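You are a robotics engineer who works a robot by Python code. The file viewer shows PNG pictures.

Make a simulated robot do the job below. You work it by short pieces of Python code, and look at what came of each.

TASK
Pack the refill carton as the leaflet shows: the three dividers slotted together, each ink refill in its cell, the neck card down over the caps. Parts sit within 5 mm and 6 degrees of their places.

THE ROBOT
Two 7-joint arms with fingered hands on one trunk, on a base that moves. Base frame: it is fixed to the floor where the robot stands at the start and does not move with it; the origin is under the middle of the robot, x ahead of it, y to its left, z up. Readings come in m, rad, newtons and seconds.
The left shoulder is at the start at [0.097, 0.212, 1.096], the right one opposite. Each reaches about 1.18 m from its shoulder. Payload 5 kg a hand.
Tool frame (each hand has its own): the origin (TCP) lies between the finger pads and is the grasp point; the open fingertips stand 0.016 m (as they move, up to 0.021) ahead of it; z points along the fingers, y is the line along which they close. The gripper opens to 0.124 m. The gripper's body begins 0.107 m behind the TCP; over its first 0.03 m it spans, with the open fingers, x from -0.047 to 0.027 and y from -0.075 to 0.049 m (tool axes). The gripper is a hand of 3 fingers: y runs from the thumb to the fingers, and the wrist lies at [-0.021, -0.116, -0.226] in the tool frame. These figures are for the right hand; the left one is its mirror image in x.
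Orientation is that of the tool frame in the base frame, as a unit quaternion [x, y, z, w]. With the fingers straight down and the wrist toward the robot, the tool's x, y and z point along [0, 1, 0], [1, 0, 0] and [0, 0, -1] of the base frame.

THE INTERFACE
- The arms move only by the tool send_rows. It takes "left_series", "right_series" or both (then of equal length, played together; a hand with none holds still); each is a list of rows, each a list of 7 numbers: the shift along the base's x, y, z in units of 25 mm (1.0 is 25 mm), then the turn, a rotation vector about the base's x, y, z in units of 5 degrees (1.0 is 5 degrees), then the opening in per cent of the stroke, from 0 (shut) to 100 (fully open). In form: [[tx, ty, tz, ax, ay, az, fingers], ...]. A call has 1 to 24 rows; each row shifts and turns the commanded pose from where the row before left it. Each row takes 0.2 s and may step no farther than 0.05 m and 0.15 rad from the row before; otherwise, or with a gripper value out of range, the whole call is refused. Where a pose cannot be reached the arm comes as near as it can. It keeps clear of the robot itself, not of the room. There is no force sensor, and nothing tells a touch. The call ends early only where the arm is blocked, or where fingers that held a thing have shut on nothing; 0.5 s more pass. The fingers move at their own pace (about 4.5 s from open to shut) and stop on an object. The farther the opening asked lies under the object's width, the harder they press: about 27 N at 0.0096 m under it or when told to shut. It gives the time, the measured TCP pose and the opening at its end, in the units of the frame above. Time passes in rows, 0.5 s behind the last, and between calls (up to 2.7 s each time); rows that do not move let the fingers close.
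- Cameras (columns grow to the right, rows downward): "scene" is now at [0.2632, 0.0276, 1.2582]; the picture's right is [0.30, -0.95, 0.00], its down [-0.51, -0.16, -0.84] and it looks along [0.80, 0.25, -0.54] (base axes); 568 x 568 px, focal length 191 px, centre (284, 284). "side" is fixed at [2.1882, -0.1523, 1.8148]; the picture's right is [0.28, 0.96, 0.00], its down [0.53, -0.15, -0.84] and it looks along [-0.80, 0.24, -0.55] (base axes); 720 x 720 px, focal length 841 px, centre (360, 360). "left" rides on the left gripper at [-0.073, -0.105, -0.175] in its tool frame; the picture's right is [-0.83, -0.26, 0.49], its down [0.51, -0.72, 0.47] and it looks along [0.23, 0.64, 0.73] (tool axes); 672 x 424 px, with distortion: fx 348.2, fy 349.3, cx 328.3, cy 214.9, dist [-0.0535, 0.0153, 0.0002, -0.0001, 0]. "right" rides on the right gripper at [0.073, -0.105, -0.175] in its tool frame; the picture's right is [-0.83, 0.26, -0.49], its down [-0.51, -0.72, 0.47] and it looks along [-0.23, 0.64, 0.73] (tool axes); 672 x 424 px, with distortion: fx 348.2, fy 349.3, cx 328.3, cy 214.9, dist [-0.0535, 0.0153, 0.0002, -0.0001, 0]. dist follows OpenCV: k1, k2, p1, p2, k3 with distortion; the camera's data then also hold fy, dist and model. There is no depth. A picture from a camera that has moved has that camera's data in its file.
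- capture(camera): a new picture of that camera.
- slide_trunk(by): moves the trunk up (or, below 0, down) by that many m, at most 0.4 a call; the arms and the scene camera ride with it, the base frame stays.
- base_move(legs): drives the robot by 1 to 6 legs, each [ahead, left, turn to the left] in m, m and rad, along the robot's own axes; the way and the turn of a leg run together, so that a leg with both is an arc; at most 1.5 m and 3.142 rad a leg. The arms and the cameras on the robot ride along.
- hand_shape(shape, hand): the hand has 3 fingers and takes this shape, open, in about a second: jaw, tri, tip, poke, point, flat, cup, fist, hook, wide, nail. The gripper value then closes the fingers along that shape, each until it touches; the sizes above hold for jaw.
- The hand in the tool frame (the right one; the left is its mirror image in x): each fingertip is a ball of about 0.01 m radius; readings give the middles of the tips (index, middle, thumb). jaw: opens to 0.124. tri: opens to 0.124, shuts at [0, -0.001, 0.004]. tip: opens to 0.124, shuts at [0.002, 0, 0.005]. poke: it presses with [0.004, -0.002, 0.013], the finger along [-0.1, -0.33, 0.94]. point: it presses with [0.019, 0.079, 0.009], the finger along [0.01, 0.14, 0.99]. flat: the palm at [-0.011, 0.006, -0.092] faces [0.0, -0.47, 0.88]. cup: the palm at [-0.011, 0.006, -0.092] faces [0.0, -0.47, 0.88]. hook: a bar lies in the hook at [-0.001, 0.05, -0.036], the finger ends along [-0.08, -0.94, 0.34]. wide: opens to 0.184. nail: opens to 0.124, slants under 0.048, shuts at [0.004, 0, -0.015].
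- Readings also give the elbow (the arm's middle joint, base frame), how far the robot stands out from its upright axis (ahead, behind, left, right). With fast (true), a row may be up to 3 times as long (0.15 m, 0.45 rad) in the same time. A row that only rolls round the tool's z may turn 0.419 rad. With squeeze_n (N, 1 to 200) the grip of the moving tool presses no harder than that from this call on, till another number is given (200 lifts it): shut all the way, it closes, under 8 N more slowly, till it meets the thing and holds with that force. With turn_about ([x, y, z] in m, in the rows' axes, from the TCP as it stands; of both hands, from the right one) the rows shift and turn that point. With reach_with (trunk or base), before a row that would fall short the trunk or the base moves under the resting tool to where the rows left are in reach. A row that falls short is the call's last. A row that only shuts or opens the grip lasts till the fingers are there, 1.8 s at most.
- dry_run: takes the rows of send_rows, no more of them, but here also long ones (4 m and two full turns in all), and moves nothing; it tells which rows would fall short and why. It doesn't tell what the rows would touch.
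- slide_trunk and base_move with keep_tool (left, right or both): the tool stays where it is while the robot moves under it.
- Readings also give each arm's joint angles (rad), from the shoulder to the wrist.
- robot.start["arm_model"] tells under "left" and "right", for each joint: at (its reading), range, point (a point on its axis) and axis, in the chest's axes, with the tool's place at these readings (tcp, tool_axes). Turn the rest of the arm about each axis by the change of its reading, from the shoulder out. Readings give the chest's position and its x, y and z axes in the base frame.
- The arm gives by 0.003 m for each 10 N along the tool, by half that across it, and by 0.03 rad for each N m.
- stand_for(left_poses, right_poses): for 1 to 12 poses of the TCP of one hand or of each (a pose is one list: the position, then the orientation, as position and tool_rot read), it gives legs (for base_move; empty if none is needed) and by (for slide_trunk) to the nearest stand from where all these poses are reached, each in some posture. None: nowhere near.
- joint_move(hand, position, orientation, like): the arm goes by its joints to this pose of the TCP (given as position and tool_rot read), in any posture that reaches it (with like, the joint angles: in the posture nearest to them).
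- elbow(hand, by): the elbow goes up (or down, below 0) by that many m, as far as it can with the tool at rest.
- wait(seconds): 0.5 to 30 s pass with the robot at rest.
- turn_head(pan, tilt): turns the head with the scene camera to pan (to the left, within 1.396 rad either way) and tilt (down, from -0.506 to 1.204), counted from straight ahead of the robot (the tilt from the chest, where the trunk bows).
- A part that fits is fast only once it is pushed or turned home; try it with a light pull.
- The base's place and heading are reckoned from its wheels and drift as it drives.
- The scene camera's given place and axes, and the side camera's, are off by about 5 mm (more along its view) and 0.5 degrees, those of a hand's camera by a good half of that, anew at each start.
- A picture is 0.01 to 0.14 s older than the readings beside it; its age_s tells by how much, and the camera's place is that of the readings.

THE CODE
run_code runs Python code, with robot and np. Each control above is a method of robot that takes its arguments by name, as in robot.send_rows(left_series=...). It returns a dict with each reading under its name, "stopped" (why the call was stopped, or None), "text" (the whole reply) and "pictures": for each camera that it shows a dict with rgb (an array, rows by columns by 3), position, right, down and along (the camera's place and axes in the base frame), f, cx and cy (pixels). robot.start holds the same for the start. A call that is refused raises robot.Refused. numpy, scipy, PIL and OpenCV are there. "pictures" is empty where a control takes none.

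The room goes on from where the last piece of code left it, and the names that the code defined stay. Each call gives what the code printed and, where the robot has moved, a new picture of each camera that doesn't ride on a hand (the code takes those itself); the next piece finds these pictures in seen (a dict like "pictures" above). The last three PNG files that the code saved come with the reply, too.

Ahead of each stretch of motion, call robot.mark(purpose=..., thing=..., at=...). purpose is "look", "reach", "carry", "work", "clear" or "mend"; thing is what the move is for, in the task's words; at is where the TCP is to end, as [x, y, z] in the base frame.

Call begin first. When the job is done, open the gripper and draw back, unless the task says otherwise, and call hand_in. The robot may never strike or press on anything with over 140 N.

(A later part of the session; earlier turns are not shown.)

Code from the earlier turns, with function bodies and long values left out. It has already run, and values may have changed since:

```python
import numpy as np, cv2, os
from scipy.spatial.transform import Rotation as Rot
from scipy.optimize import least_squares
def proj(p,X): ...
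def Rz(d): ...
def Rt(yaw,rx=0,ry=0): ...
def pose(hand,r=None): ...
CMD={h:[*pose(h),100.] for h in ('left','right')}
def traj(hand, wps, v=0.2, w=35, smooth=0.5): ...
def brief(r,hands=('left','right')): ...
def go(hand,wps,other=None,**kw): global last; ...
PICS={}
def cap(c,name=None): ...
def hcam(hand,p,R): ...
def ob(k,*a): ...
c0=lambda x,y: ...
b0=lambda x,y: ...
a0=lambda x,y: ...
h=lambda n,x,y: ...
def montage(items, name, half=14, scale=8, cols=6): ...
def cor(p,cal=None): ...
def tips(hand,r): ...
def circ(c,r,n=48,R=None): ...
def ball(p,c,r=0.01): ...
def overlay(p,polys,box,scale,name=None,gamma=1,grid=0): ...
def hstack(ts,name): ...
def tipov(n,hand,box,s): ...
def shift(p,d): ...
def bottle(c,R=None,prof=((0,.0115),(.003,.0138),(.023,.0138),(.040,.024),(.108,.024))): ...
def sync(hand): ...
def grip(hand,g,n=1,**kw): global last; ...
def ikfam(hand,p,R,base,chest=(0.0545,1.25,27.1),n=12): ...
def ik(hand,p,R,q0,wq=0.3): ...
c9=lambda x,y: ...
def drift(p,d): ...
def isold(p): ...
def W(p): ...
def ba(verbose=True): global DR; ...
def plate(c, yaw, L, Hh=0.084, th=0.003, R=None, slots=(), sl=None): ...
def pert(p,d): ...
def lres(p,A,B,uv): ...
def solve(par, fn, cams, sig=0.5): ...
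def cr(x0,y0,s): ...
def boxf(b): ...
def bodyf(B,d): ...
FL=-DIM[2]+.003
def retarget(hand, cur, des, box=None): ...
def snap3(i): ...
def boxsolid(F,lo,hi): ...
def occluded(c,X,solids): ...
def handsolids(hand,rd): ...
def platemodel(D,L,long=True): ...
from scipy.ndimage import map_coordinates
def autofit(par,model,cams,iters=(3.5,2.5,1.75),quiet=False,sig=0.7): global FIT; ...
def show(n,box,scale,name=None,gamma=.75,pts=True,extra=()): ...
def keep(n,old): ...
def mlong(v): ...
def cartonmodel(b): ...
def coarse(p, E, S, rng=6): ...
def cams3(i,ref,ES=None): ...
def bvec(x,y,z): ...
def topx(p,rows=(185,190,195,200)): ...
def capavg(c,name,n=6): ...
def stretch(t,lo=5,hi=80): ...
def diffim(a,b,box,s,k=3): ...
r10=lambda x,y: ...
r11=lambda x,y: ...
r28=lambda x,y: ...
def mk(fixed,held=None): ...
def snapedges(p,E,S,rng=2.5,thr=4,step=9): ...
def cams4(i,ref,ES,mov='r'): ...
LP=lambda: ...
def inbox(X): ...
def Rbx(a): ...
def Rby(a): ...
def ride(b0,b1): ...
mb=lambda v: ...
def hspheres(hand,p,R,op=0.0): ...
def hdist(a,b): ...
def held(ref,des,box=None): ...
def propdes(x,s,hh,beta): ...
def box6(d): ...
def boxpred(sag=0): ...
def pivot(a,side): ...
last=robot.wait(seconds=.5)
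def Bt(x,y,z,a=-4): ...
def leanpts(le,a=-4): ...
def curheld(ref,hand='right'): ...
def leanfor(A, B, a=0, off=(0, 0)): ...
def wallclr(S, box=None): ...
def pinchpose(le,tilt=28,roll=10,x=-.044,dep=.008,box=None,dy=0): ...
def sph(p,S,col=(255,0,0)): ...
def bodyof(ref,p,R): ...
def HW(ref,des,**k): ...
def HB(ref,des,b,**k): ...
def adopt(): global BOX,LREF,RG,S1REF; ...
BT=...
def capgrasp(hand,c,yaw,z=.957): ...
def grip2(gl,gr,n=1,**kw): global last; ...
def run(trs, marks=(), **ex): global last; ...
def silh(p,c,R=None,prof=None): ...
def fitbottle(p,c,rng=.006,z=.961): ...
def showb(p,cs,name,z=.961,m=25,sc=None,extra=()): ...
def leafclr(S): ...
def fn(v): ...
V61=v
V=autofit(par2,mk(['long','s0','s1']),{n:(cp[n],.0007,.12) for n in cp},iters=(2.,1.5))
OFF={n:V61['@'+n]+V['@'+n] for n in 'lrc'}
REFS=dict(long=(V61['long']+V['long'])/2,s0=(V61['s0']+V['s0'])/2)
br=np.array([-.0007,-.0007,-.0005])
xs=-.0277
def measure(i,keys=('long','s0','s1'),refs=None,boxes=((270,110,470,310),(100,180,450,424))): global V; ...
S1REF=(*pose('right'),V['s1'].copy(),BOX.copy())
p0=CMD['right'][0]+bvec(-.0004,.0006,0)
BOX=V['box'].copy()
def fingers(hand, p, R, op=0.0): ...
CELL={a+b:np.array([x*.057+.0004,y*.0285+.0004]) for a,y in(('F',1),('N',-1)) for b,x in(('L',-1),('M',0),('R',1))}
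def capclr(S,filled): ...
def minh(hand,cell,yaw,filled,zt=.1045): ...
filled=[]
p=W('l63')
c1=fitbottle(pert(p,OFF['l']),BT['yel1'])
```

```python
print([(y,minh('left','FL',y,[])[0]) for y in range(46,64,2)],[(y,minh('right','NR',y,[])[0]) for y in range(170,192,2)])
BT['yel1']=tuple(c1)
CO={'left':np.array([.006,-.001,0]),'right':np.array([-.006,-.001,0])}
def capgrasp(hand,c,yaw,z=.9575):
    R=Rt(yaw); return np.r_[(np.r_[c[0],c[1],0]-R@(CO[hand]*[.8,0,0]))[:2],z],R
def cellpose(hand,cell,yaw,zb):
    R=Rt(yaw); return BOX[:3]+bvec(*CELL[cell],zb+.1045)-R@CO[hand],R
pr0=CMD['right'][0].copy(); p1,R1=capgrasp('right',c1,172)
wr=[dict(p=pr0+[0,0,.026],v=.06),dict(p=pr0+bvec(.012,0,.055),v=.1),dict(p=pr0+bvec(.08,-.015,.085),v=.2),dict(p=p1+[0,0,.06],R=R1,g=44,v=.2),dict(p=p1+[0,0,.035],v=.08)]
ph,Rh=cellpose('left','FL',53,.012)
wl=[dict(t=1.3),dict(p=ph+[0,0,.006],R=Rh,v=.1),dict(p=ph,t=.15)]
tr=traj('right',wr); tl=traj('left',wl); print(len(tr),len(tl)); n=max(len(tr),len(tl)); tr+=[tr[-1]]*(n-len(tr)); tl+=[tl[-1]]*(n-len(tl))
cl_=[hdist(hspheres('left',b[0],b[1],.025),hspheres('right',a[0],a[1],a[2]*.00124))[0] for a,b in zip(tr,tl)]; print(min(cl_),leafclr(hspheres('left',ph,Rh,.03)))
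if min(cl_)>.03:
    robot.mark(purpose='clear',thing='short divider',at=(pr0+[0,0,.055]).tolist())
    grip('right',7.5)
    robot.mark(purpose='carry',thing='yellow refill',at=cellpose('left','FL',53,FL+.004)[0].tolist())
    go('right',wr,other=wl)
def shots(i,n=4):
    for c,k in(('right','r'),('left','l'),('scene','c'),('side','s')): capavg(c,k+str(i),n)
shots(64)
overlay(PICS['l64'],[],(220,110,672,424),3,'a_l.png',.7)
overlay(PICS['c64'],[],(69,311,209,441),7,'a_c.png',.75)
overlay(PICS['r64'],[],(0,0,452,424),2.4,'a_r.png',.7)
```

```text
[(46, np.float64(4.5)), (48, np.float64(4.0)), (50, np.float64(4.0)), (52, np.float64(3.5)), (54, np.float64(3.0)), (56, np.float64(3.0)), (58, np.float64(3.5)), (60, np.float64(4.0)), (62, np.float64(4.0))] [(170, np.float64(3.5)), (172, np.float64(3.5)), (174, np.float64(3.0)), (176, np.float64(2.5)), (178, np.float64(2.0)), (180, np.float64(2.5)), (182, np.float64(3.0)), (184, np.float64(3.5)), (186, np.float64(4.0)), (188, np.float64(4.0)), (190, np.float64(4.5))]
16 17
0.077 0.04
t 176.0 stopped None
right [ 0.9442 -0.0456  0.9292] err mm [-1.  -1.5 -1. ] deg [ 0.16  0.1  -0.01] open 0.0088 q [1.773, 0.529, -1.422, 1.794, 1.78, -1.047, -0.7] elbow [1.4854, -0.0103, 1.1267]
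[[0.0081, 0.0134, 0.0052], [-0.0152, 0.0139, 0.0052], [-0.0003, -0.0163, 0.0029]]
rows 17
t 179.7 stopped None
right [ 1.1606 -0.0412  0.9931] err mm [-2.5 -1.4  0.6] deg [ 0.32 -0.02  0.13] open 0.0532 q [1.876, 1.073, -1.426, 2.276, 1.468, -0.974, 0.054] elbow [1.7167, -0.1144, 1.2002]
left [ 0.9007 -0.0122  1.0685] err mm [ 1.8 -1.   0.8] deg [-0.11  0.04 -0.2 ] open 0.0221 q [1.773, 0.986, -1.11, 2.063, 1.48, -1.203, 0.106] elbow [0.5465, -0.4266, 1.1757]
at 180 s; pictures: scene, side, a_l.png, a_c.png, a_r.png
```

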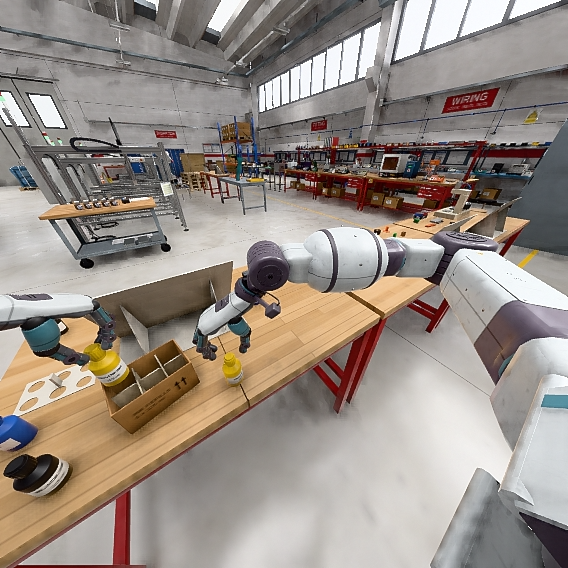

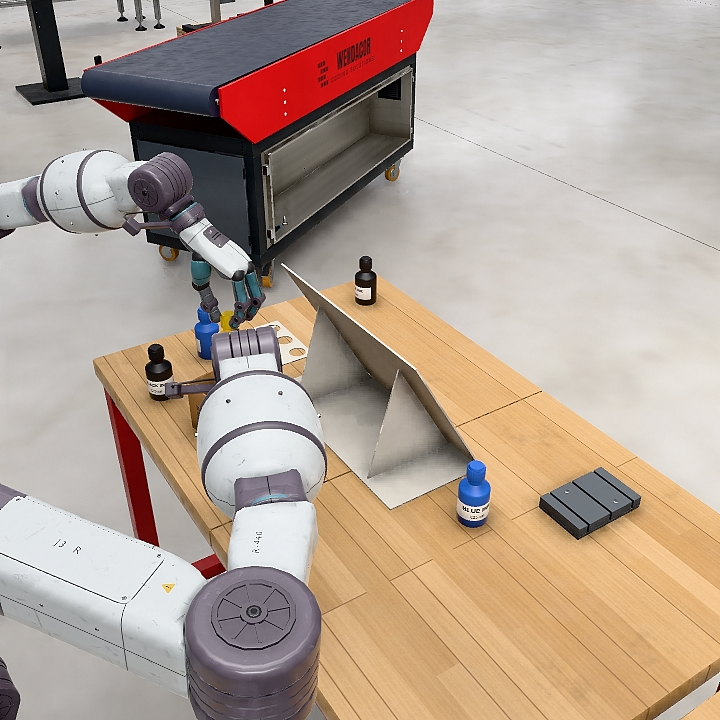

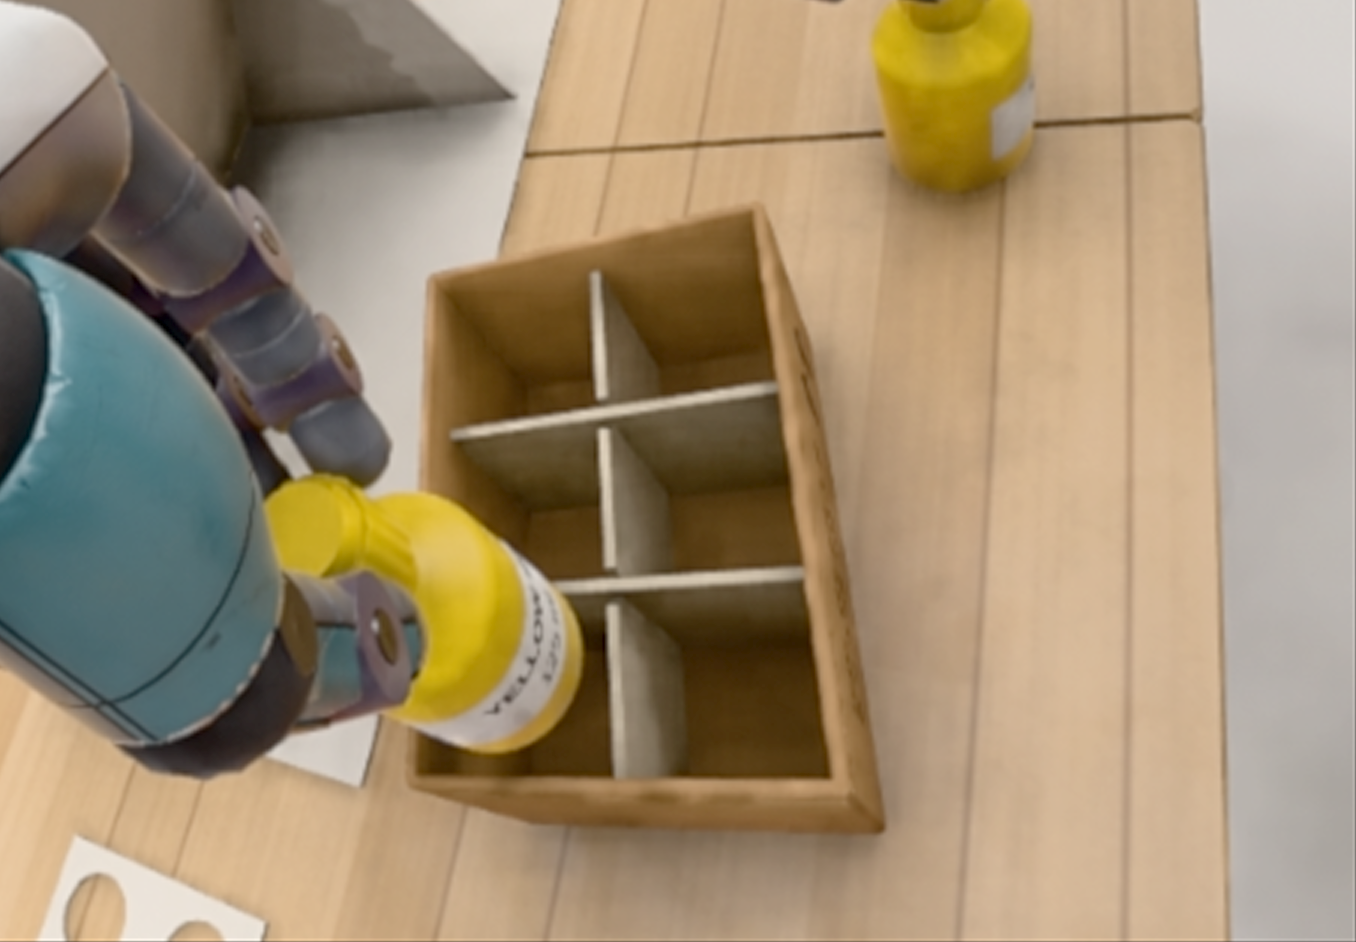

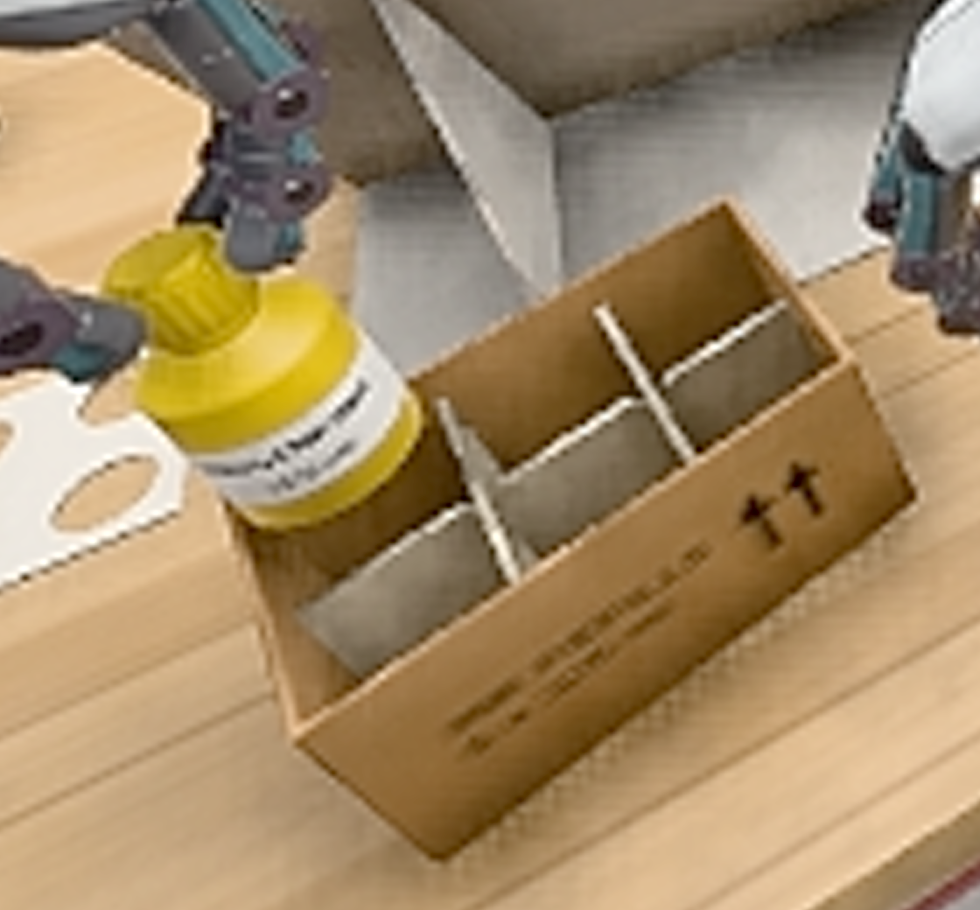

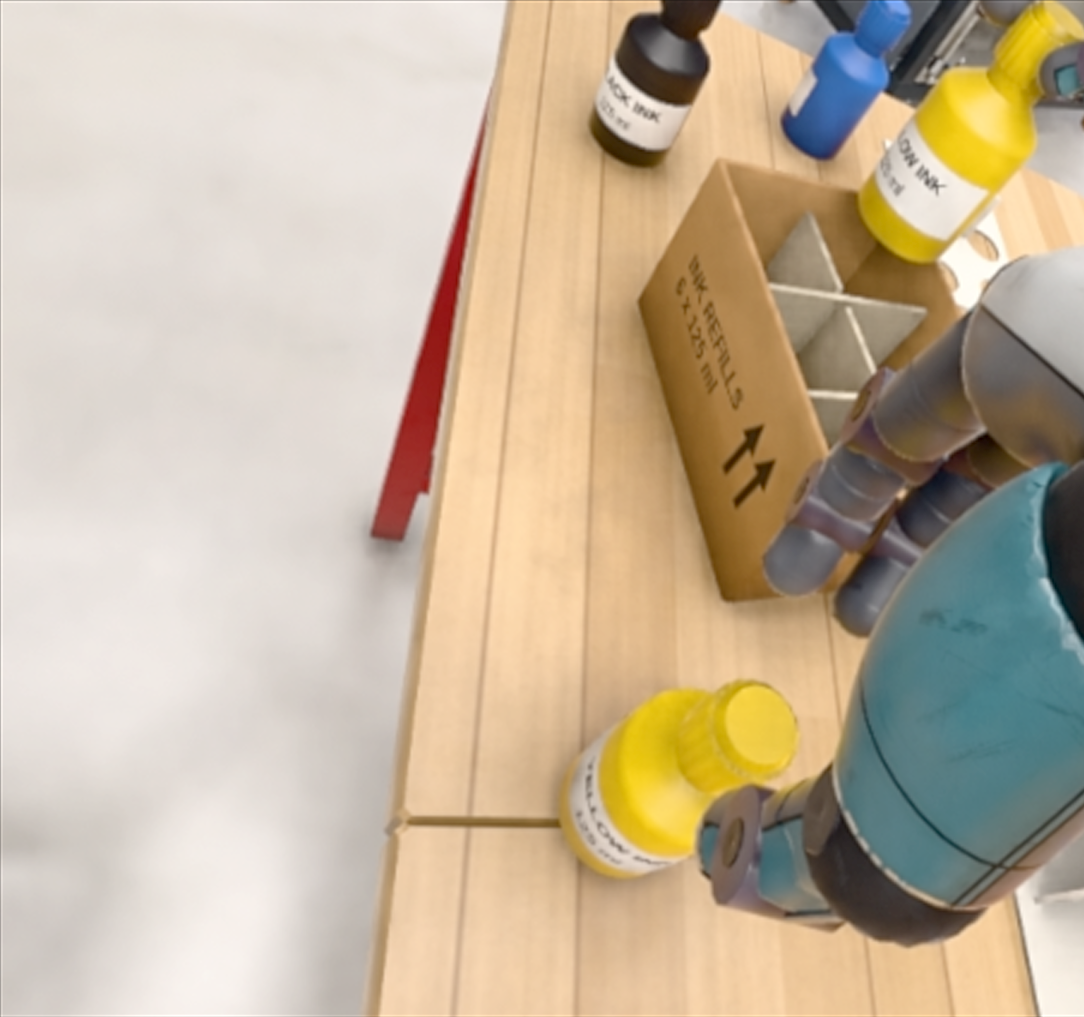

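```python
REFS['s1']=np.r_[-.0277,.0005,FL,0,0,90.]; REFS['s0'][2]=FL; REFS['long'][2]=FL
FILLED=[]
def botsolids(top,R=None):
    R=np.eye(3) if R is None else R
    return [('s',top-R[:,2]*d,r) for d,r in((.008,.017),(.02,.018),(.035,.021),(.047,.028),(.06,.028),(.075,.028),(.088,.028),(.097,.030))]
def heldtop(hand,rd=None):
    p,R=pose(hand,rd); return p+R@(CO[hand]+[0,0,-.0035])
def scenefit(i,holding=(),cams='lrc',main='l',quiet=False):
    global V
    keys=['long','s0','s1']; m0=mk(keys)
    ex=[s for h in holding for s in botsolids(heldtop(h))]+[s for c in FILLED for s in botsolids(BOX[:3]+bvec(*CELL[c],.0135))[:4]]
    def m(v):
        E,S=m0(v); return E,S+ex
    par=dict(box=(BOX,np.r_[.003,.003,.0005,1.]))
    for k in keys: par[k]=(REFS[k],np.r_[.001,.001,.0005,.4,.3,1.5])
    ES=m({k:p[0] for k,p in par.items()})
    cs={n:(coarse(W(n+str(i)) if n!='c' else pert(W(n+str(i)),OFF['c']),*ES,rng=5 if n!='c' else 1.5),.001 if n==main else .0015,.15) for n in cams}
    V=autofit(par,m,cs); return V
def heldfit(hand,cams='lrc'):
    # pose of the held refill: cap top and tilt, from its outline in the fitted cameras
    t0=heldtop(hand)+(FIT['cp'][hand[0]]['position']-W(FIT['cp'][hand[0]] | {k:PICS[hand[0]+str(LASTI)][k] for k in('position','right','down','along')})['position'])
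    x=np.zeros(5); sg=np.r_[.0012,.0012,.0012,.04,.04]; Sb=[s for s in FIT['ES'][1] if s[0]=='b']+[s for c in FILLED for s in botsolids(BOX[:3]+bvec(*CELL[c],.0135))[:4]]
    PR=lambda x:(t0+x[:3],Rot.from_rotvec([x[3],x[4],0]).as_matrix())
    for rng in(5,3,2):
        t,R=PR(x); ob=[]
        for n in cams:
            p=FIT['cp'][n]; rd=p['read']; Hh,Ww=p['rgb'].shape[:2]
            c=proj(p,t-R[:,2]*.08)[0]
            if not(0<c[0]<Ww and 0<c[1]<Hh): continue
            X,N,_=silh(p,t,R); uv=proj(p,X)
            S=Sb+[('s',s[:3],s[3]+.001) for h in('left','right') for s in hspheres(h,*pose(h,rd),rd[h+'_opening']) if np.linalg.norm(s[:3]-p['position'])>.075]
            ok=~occluded(p['position'],X,S)&(uv[:,0]>6)&(uv[:,0]<Ww-6)&(uv[:,1]>6)&(uv[:,1]<Hh-6); X,N,uv=X[ok],N[ok],uv[ok]
            if not len(X): continue
            im=cv2.GaussianBlur(p['rgb'].astype(np.float32),(0,0),0.6); r=rng*(1 if n in 'lr' else .55); ts=np.linspace(-r,r,41)
            U=uv[:,None]+N[:,None]*ts[None,:,None]; I=np.stack([map_coordinates(im[...,k],[U[...,1]-.5,U[...,0]-.5],order=3) for k in range(3)],-1)
            G=np.linalg.norm(np.gradient(I,ts,axis=1),axis=2); j=(G*(1-.3*(ts/r)**2)).argmax(1); g=G[np.arange(len(j)),j]; k=(j>1)&(j<39)&(g>4)
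            ob.append((n,p,(X[k]-t)@R,N[k],U[np.arange(len(j)),j][k]))
        def f(z):
            t,R=PR(z*sg); r=np.concatenate([((proj(p,t+Xl@R.T)-U)*N).sum(1) for _,p,Xl,N,U in ob if len(U)])/.8
            return np.r_[np.sign(r)*np.sqrt(np.log1p(r*r)),z]
        s=least_squares(f,x/sg); x=s.x*sg
    t,R=PR(x); b=V['box']; ib=lambda X:(X-b[:3])@Rz(b[3])
    print('held n',{o[0]:len(o[4]) for o in ob},'top',(ib(t)*1000).round(1),'bottom',(ib(t-R[:,2]*.109)*1000).round(1),'dtop',(x[:3]*1000).round(1))
    global HB_; HB_=dict(t=t,R=R,top=ib(t),bot=ib(t-R[:,2]*.109),pose=pose(hand)); return HB_
def cellcentre(c):
    sx={'L':-1,'M':0,'R':1}[c[1]]; sy=1 if c[0]=='F' else -1; y=sy*.0285; x=sx*.057
    xs=lambda k:V[k][0]-np.tan(np.radians(V[k][5]-90))*y+np.radians(V[k][3])*.08
    yl=V['long'][1]+np.tan(np.radians(V['long'][5]))*x-np.radians(V['long'][3])*.08
    e=[-.0839-.0015,xs('s1'),xs('s0'),.0839+.0015]; a,b=e[sx+1],e[sx+2]
    print('cell',c,'width mm',round((b-a-.003)*1000,1),round((abs(sy*.057-yl)-.003)*1000,1),'centre',round((a+b)*500,1),round((yl+sy*.057)*500,1))
    return np.array([(a+b)/2,(yl+sy*.057)/2])
def showall(cams='lrc',bots=()):
    for n in cams:
        p=FIT['cp'][n]; b=V['box']; P=[b[:3]+Rz(b[3])@[x,y,z] for x in(-.09,.09) for y in(-.06,.06) for z in(-.1,.02)]+[t for t,_ in bots]
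        uv=proj(p,P); Hh,Ww=p['rgb'].shape[:2]; lo=np.maximum(uv.min(0)-12,0).astype(int); hi=np.minimum(uv.max(0)+12,[Ww,Hh]).astype(int); L=[]
        for t,R in bots:
            l=silh(p,t,R)[2]; L+=[(l[i:i+14],(0,255,255)) for i in range(0,len(l)-14,36)]
        show(n,(*lo,*hi),850/max(hi-lo),'a_%s.png'%n,pts=False,extra=L)
LASTI=64; scenefit(64,['left']); heldfit('left'); cc_=cellcentre('FL'); showall(bots=[(HB_['t'],HB_['R'])])
c1=fitbottle(W('r64'),BT['yel1'])
```

```text
coarse left (np.float64(-2.5), np.float64(0.5))
coarse right (np.float64(-1.0), np.float64(2.0))
coarse scene (np.float64(0.0), np.float64(0.0))
n {'l': 161, 'r': 72, 'c': 64} med 0.17
box [957.8  -5.7 951.5] [29.54] +- [0.9 0.9 0.4] [0.14]
long [  0.5   1.  -95.3] [0.28 0.08 0.17] +- [0.6 0.4 0.4] [0.26 0.27 0.19]
s0 [ 29.    0.7 -95.5] [-0.09  0.02 89.97] +- [0.4 0.9 0.4] [0.27 0.29 0.31]
s1 [-27.8   0.5 -95.4] [-0.01 -0.   89.32] +- [0.5 1.  0.3] [0.35 0.27 0.36]
@l [ 0.4 -0.4 -0.5] [ 0.13 -0.05 -0.07]
@r [-0.9  0.4 -0.6] [ 0.   -0.05  0.04]
@c [-0.2  0.5 -0.3] [ 0.06  0.02 -0.01]
held n {'l': 63, 'r': 56, 'c': 71} top [-55.   24.2 122.3] bottom [-54.   26.7  13.3] dtop [ 0.6 -0.3  3.3]
cell FL width mm 54.9 53.5 centre -56.4 28.7
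shift mm [0.1 0.6] score 4.41 n 65
at 180 s; pictures: a_l.png, a_r.png, a_c.png
```

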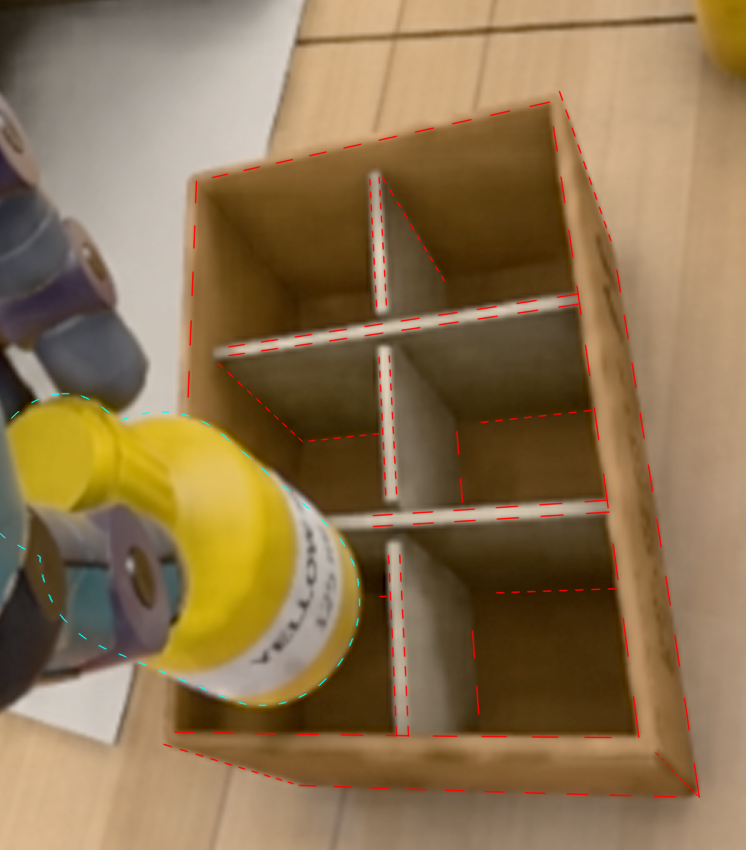

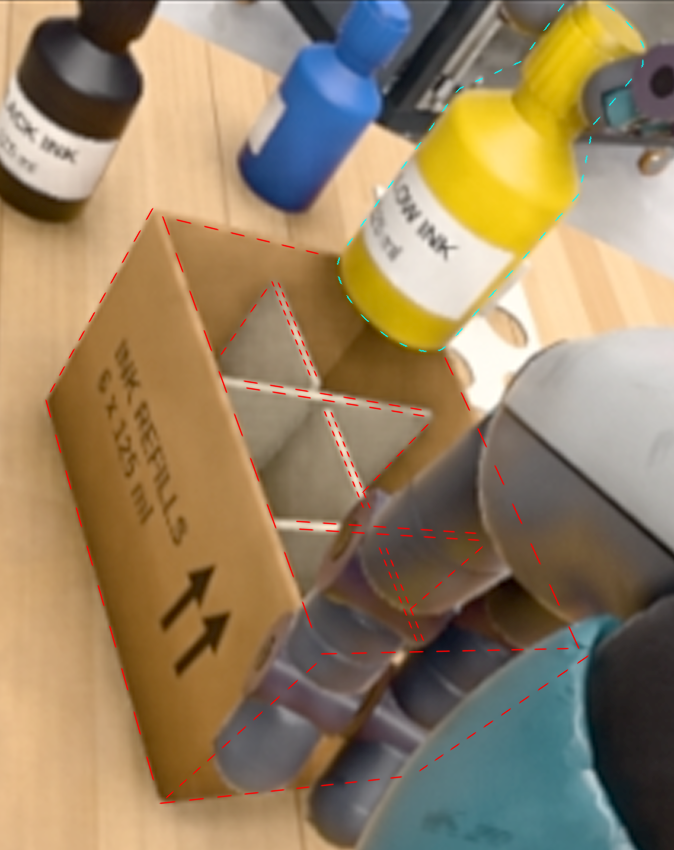

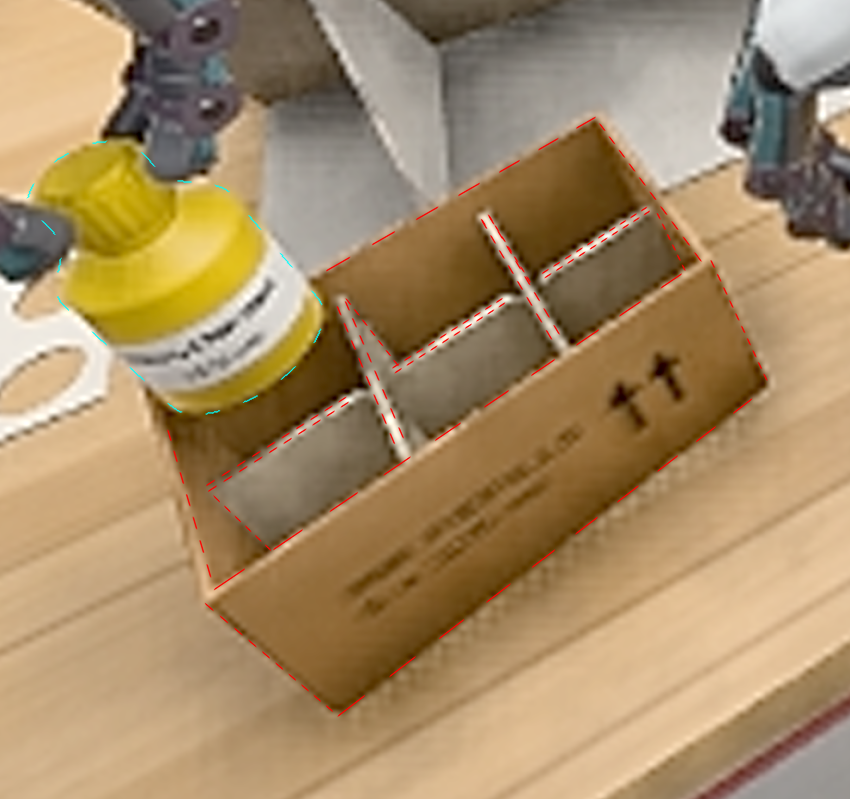

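```python
def adoptscene():
    global BOX
    BOX=V['box'].copy()
    for k in('long','s0','s1'): REFS[k]=V[k].copy()
def insertwps(hand,cell,cc,h=None,bias=.5):
    p0,R0=HB_['pose']; ax=HB_['R'][:,2]; A=Rot.from_rotvec(np.cross(ax,[0,0,1.])*.8).as_matrix()
    b0=BOX[:3]+bvec(*HB_['bot']); err=(p0-CMD[hand][0])*bias; dc=FIT['cp'][hand[0]]['position']-W(hand[0]+str(LASTI))['position']
    out=np.array([{'L':-1,'M':0,'R':1}[cell[1]],1 if cell[0]=='F' else -1])
    P=lambda o,z:BOX[:3]+bvec(*(cc+out*o),z)+A@(p0-b0)
    if h is None:
        for h in np.arange(.0005,.012,.0005):
            S=np.r_[fingers(hand,P(0,FL+h)+dc,A@R0),fingers(hand,P(0,FL+h)+dc,A@R0,.009)]
            if wallclr(S).min()>0.3: break
        print('release height mm',h*1000,'cap clearance',capclr(S,FILLED))
    return [dict(p=P(-.002,.004)-err,R=A@R0,t=.4),dict(p=P(-.002,-.005)-err,v=.035),dict(p=P(.0003,-.011)-err,v=.025),dict(p=P(.0003,-.022)-err,v=.035),dict(p=P(0,FL+h+.012)-err,v=.07),dict(p=P(0,FL+h)-err,v=.03)]
adoptscene(); wl=insertwps('left','FL',cc_)
BT['yel1']=tuple(c1); p1,R1=capgrasp('right',c1,172,.958)
robot.mark(purpose='carry',thing='yellow refill',at=wl[-1]['p'].tolist())
go('left',wl,other=[dict(t=1.5),dict(p=p1+[.001,.0007,0],g=34,v=.045)],smooth=.25)
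shots(65,2)
overlay(PICS['l65'],[],(220,110,672,424),2.5,'a_l.png',.7)
overlay(PICS['c65'],[],(69,311,209,441),6,'a_c.png',.75)
overlay(PICS['r65'],[],(100,0,452,424),2.2,'a_r.png',.7)
```

```text
release height mm 6.0 cap clearance 1000
rows 14
t 183.0 stopped None
left [ 0.8975 -0.0102  0.967 ] err mm [ 1.1 -1.1  1.6] deg [ 0.   -0.28  0.  ] open 0.022 q [1.634, 0.993, -1.173, 2.047, 1.372, -1.082, 0.07] elbow [0.5517, -0.4414, 1.135]
right [ 1.1625 -0.0378  0.959 ] err mm [-1.7  0.7  1. ] deg [ 0.32 -0.02  0.13] open 0.0395 q [1.815, 1.073, -1.449, 2.264, 1.407, -0.934, 0.042] elbow [1.7148, -0.1156, 1.1862]
at 183 s; pictures: scene, side, a_l.png, a_c.png, a_r.png
```

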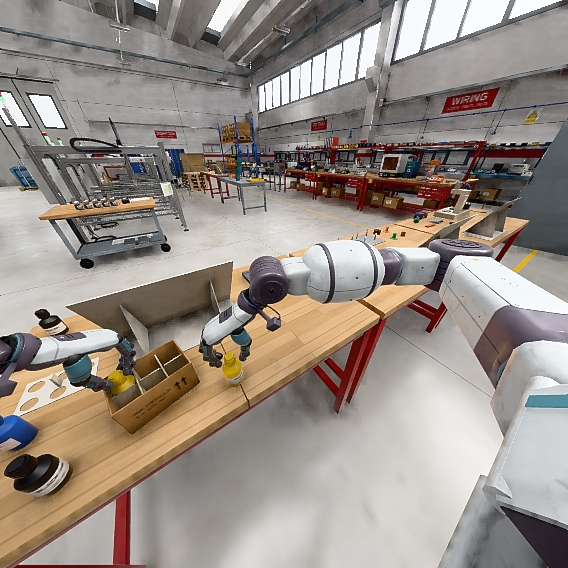

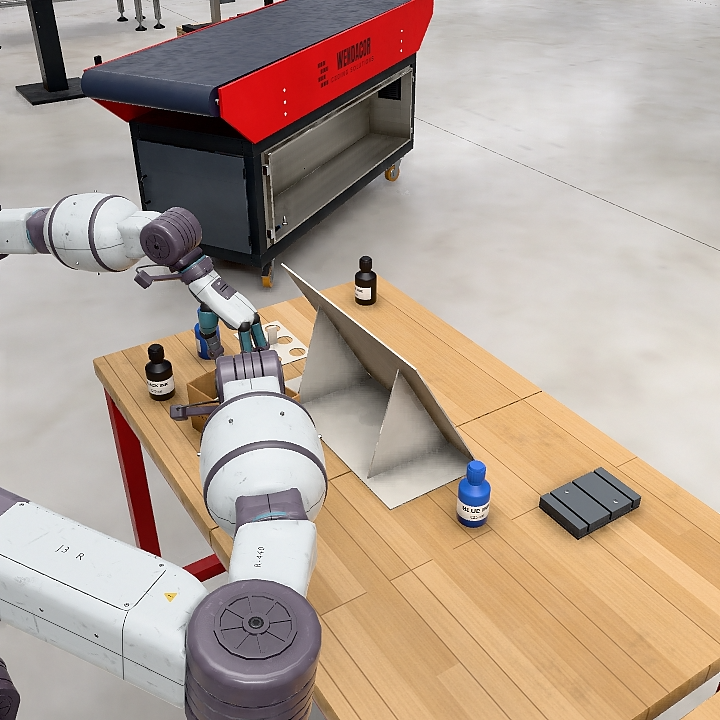

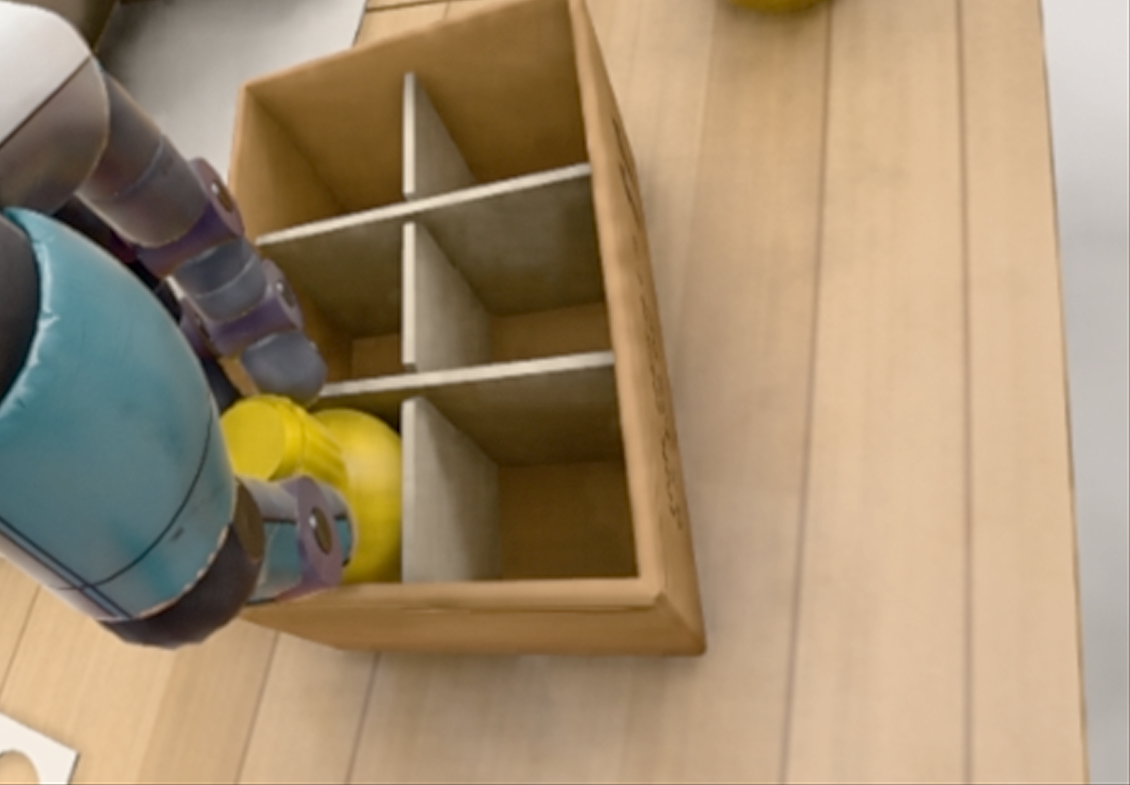

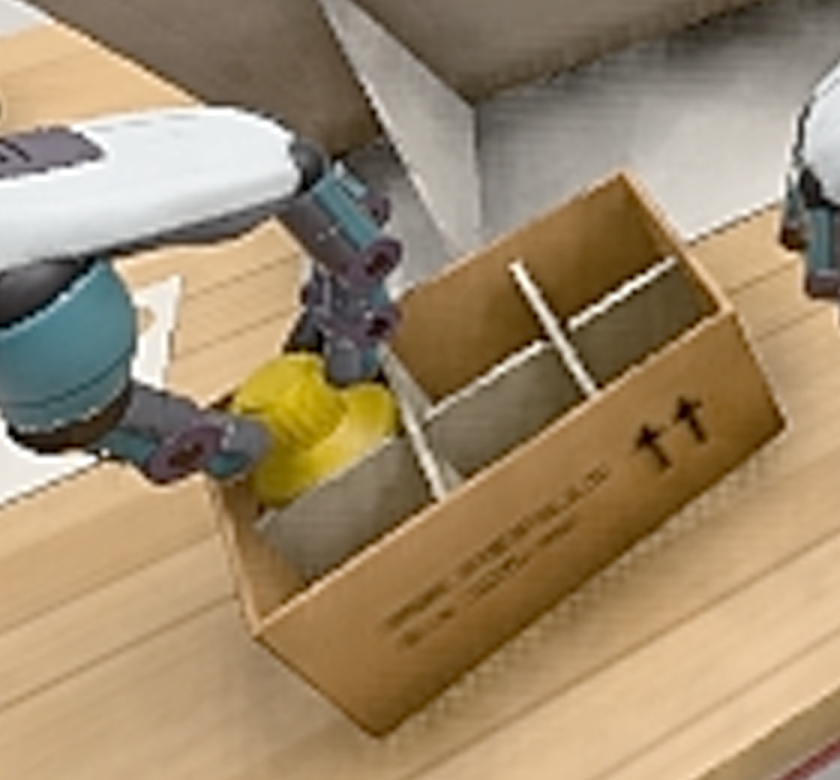

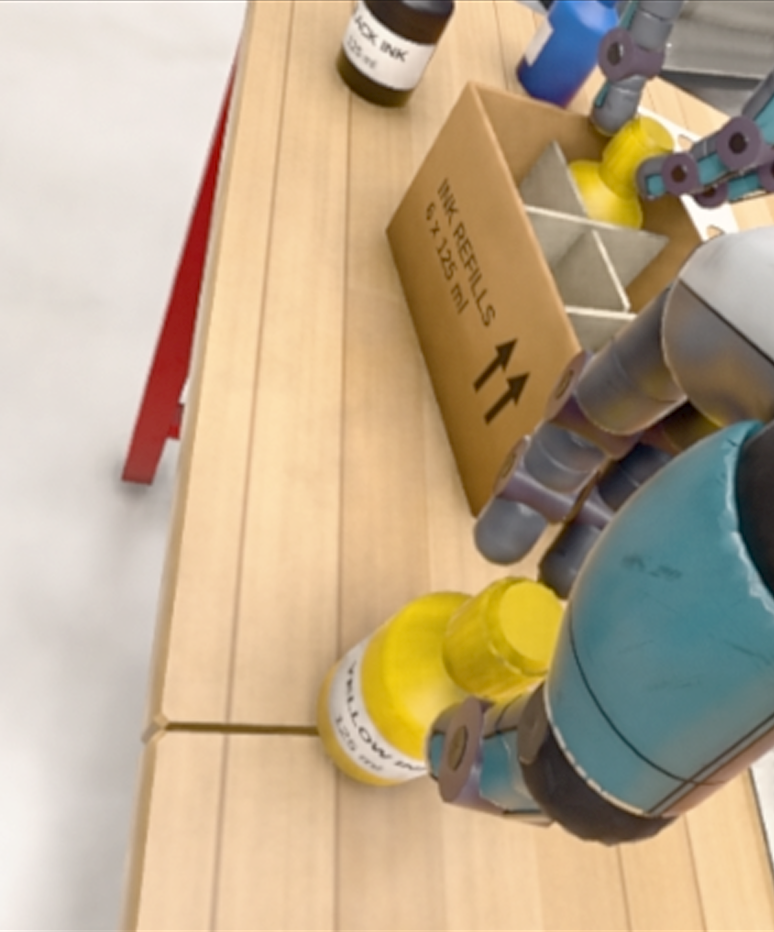

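```python
def swap(rel,grab,dz=0,gopen=26):
    global last
    a={rel+'_series':[[0,0,0,0,0,0,gopen]]}
    if grab: a[grab+'_series']=[[0,0,0,0,0,0,0]]
    if dz:
        a[rel+'_series'].insert(0,[0,0,dz/.025,0,0,0,0]); CMD[rel][0]=CMD[rel][0]+[0,0,dz]
        if grab: a[grab+'_series']*=2
    last=robot.send_rows(**a,squeeze_n=14); CMD[rel][2]=gopen
    if grab: CMD[grab][2]=0
    brief(last); print(last['left_fingertips'],last['right_fingertips'])
    return last[rel+'_opening']>.028 and (not grab or .017<last[grab+'_opening']<.028)
def clearance(wl,wr):
    tr=traj('right',wr); tl=traj('left',wl); n=max(len(tr),len(tl)); print('rows l,r',len(tl),len(tr)); tr+=[tr[-1]]*(n-len(tr)); tl+=[tl[-1]]*(n-len(tl))
    SL_=[hspheres('left',b[0],b[1],max(.025,b[2]*.00124)) for b in tl]; SR_=[hspheres('right',a[0],a[1],max(.025,a[2]*.00124)) for a in tr]
    c=min(hdist(a,b)[0] for a,b in zip(SL_,SR_)); l=min(leafclr(s) for s in SL_+SR_); print('hands',c,'leaflet',l); return c>.03 and l>.02
b1=fitbottle(FIT['cp']['r'],BT['blue1'],z=.9625)
pl0=CMD['left'][0].copy(); pr0=CMD['right'][0].copy(); pb,Rb=capgrasp('left',BT['blue1'],45,.9595)
wl=[dict(p=pl0+[0,0,.028],v=.07),dict(p=pl0+bvec(-.05,0,.05),v=.15),dict(p=pb+[0,0,.055],R=Rb,g=44,v=.18),dict(p=pb+[0,0,.035],v=.08)]
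ph,Rh=cellpose('right','NR',178,.012)
wr=[dict(p=pr0+[0,0,.02],v=.06),dict(p=np.r_[(pr0*.75+ph*.25)[:2],ph[2]+.008],v=.13),dict(p=ph+[0,0,.005],R=Rh,v=.12),dict(p=ph,t=.15)]
if clearance(wl,wr):
    robot.mark(purpose='clear',thing='yellow refill',at=(pl0+[0,0,.028]).tolist())
    if swap('left','right',-.0015):
        FILLED.append('FL')
        robot.mark(purpose='carry',thing='yellow refill',at=cellpose('right','NR',178,FL+.004)[0].tolist())
        go('right',wr,other=wl)
        shots(66); LASTI=66; scenefit(66,['right'],main='r'); heldfit('right'); cc_=cellcentre('NR'); showall(bots=[(HB_['t'],HB_['R'])])
        b1=fitbottle(W('l66'),BT['blue1'],z=.9625)
```

```text
shift mm [-0.8 -1.8] score 6.04 n 74
rows l,r 13 14
hands 0.164 leaflet 0.038
t 184.6 stopped None
left [ 0.898  -0.0107  0.9647] err mm [ 1.6 -1.6  0.8] deg [ 0.04 -0.17  0.  ] open 0.0321 q [1.632, 0.993, -1.173, 2.046, 1.368, -1.08, 0.07] elbow [0.5533, -0.4393, 1.1354]
right [ 1.1627 -0.0377  0.9586] err mm [-1.5  0.8  0.6] deg [ 0.32 -0.02  0.13] open 0.0194 q [1.815, 1.073, -1.45, 2.262, 1.405, -0.932, 0.042] elbow [1.7148, -0.1156, 1.1862]
[[-0.0087, 0.0258, 0.0043], [0.0162, 0.0245, 0.0043], [-0.0003, -0.0265, 0.0044]] [[0.0078, 0.0186, 0.0055], [-0.0156, 0.0207, 0.0045], [-0.0009, -0.0208, 0.0031]]
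rows 14
t 187.8 stopped None
right [ 1.0194 -0.0091  1.068 ] err mm [-1.  -1.3  0. ] deg [0.   0.   0.06] open 0.0198 q [1.986, 0.724, -1.377, 2.018, 1.571, -1.082, 0.042] elbow [1.5712, -0.0231, 1.2258]
left [ 0.6701 -0.0341  0.9957] err mm [ 1.7 -1.7  1.2] deg [-0.04 -0.11 -0.18] open 0.052 q [1.616, 1.216, -1.07, 1.744, 1.822, -1.155, -0.649] elbow [0.5204, -0.5364, 1.1737]
coarse left (np.float64(-1.5), np.float64(4.0))
coarse right (np.float64(0.0), np.float64(0.0))
coarse scene (np.float64(0.0), np.float64(0.0))
n {'l': 119, 'r': 103, 'c': 52} med 0.21
box [957.6  -6.  951.7] [29.43] +- [0.9 0.9 0.4] [0.13]
long [  0.6   0.5 -95.3] [0.32 0.07 0.68] +- [0.6 0.5 0.4] [0.31 0.27 0.24]
s0 [ 29.2   0.7 -95.5] [-0.12  0.04 90.07] +- [0.6 0.4 0.3] [0.36 0.26 0.6 ]
s1 [-27.5   0.  -95.4] [ 0.02 -0.04 89.39] +- [0.5 0.4 0.2] [0.35 0.24 0.35]
@l [ 0.5 -0.1 -0.2] [-0.06 -0.02  0.  ]
@r [ 0.  -0.2 -0.9] [-0.06  0.03  0.01]
@c [-0.4  0.6 -0.3] [ 0.04  0.03 -0.02]
held n {'r': 61, 'c': 75} top [ 55.6 -29.8 121. ] bottom [ 54.5 -30.2  12. ] dtop [ 0.  -1.3  2.1]
cell NR width mm 53.3 54.7 centre 57.2 -28.1
shift mm [-1.8 -2.7] score 4.51 n 64
at 188 s; pictures: scene, side, a_l.png, a_r.png, a_c.png
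```

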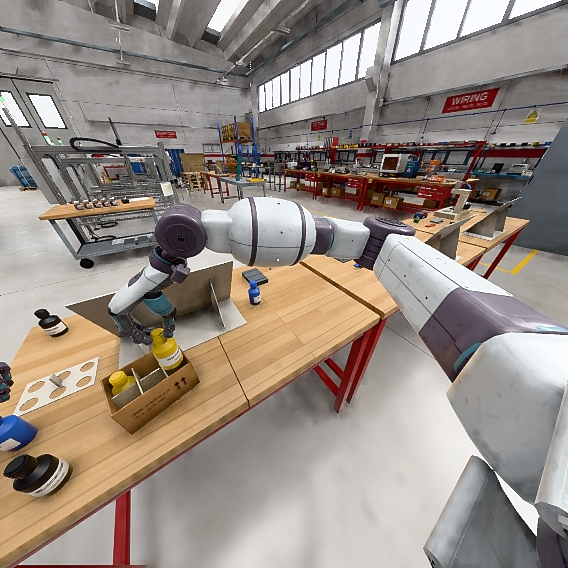

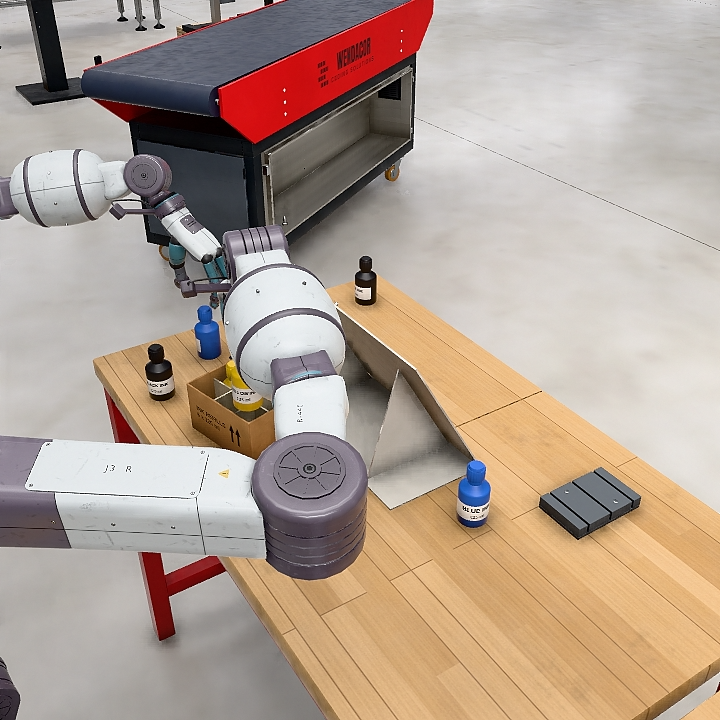

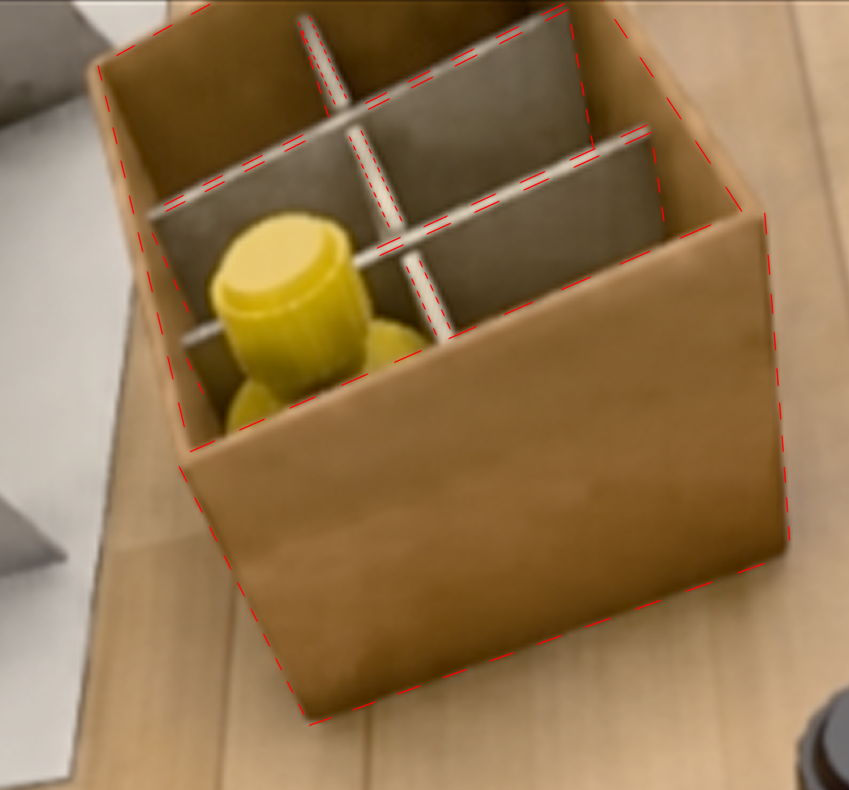

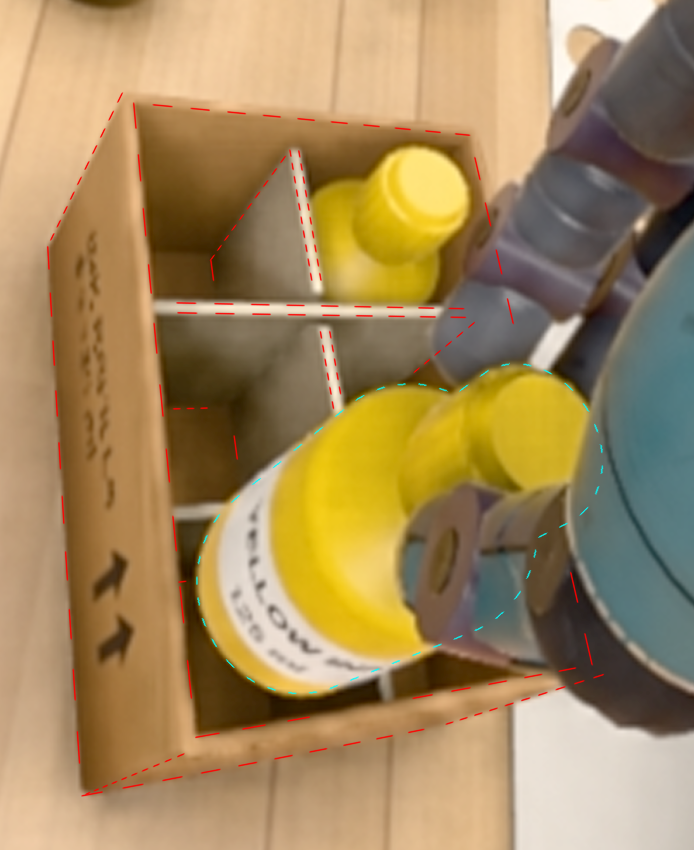

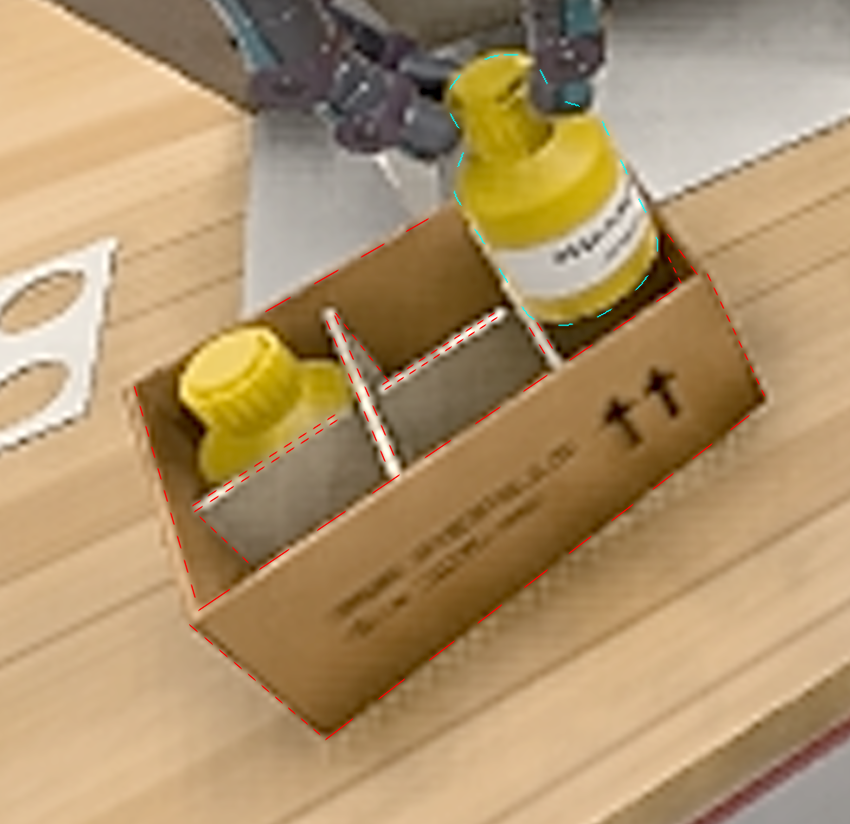

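```python
adoptscene(); wr=insertwps('right','NR',cc_)
BT['blue1']=tuple(b1); pb,Rb=capgrasp('left',b1,45,.9597); EL=np.array([.0014,-.0013,.0009])
robot.mark(purpose='carry',thing='yellow refill',at=wr[-1]['p'].tolist())
go('right',wr,other=[dict(t=1.5),dict(p=pb-EL,g=34,v=.045)],smooth=.25)
def quick(i):
    shots(i,2)
    overlay(PICS['l%d'%i],[],(220,60,672,424),2.2,'a_l.png',.7)
    overlay(PICS['c%d'%i],[],(69,311,209,441),6,'a_c.png',.75)
    overlay(PICS['r%d'%i],[],(100,0,452,424),2.2,'a_r.png',.7)
quick(67)
```

```text
release height mm 4.0 cap clearance 55.40334049416401
rows 14
t 191.0 stopped None
right [ 1.0195 -0.0067  0.9645] err mm [-1.2 -0.7  0. ] deg [-0.13 -0.12  0.16] open 0.019 q [1.866, 0.731, -1.466, 2.018, 1.422, -0.977, 0.028] elbow [1.5754, -0.0299, 1.1765]
left [ 0.666  -0.0353  0.9584] err mm [ 0.8 -1.5 -0.4] deg [-0.09 -0.21 -0.18] open 0.0411 q [1.559, 1.216, -1.079, 1.731, 1.81, -1.105, -0.688] elbow [0.5227, -0.5435, 1.1612]
at 191 s; pictures: scene, side, a_l.png, a_c.png, a_r.png
```

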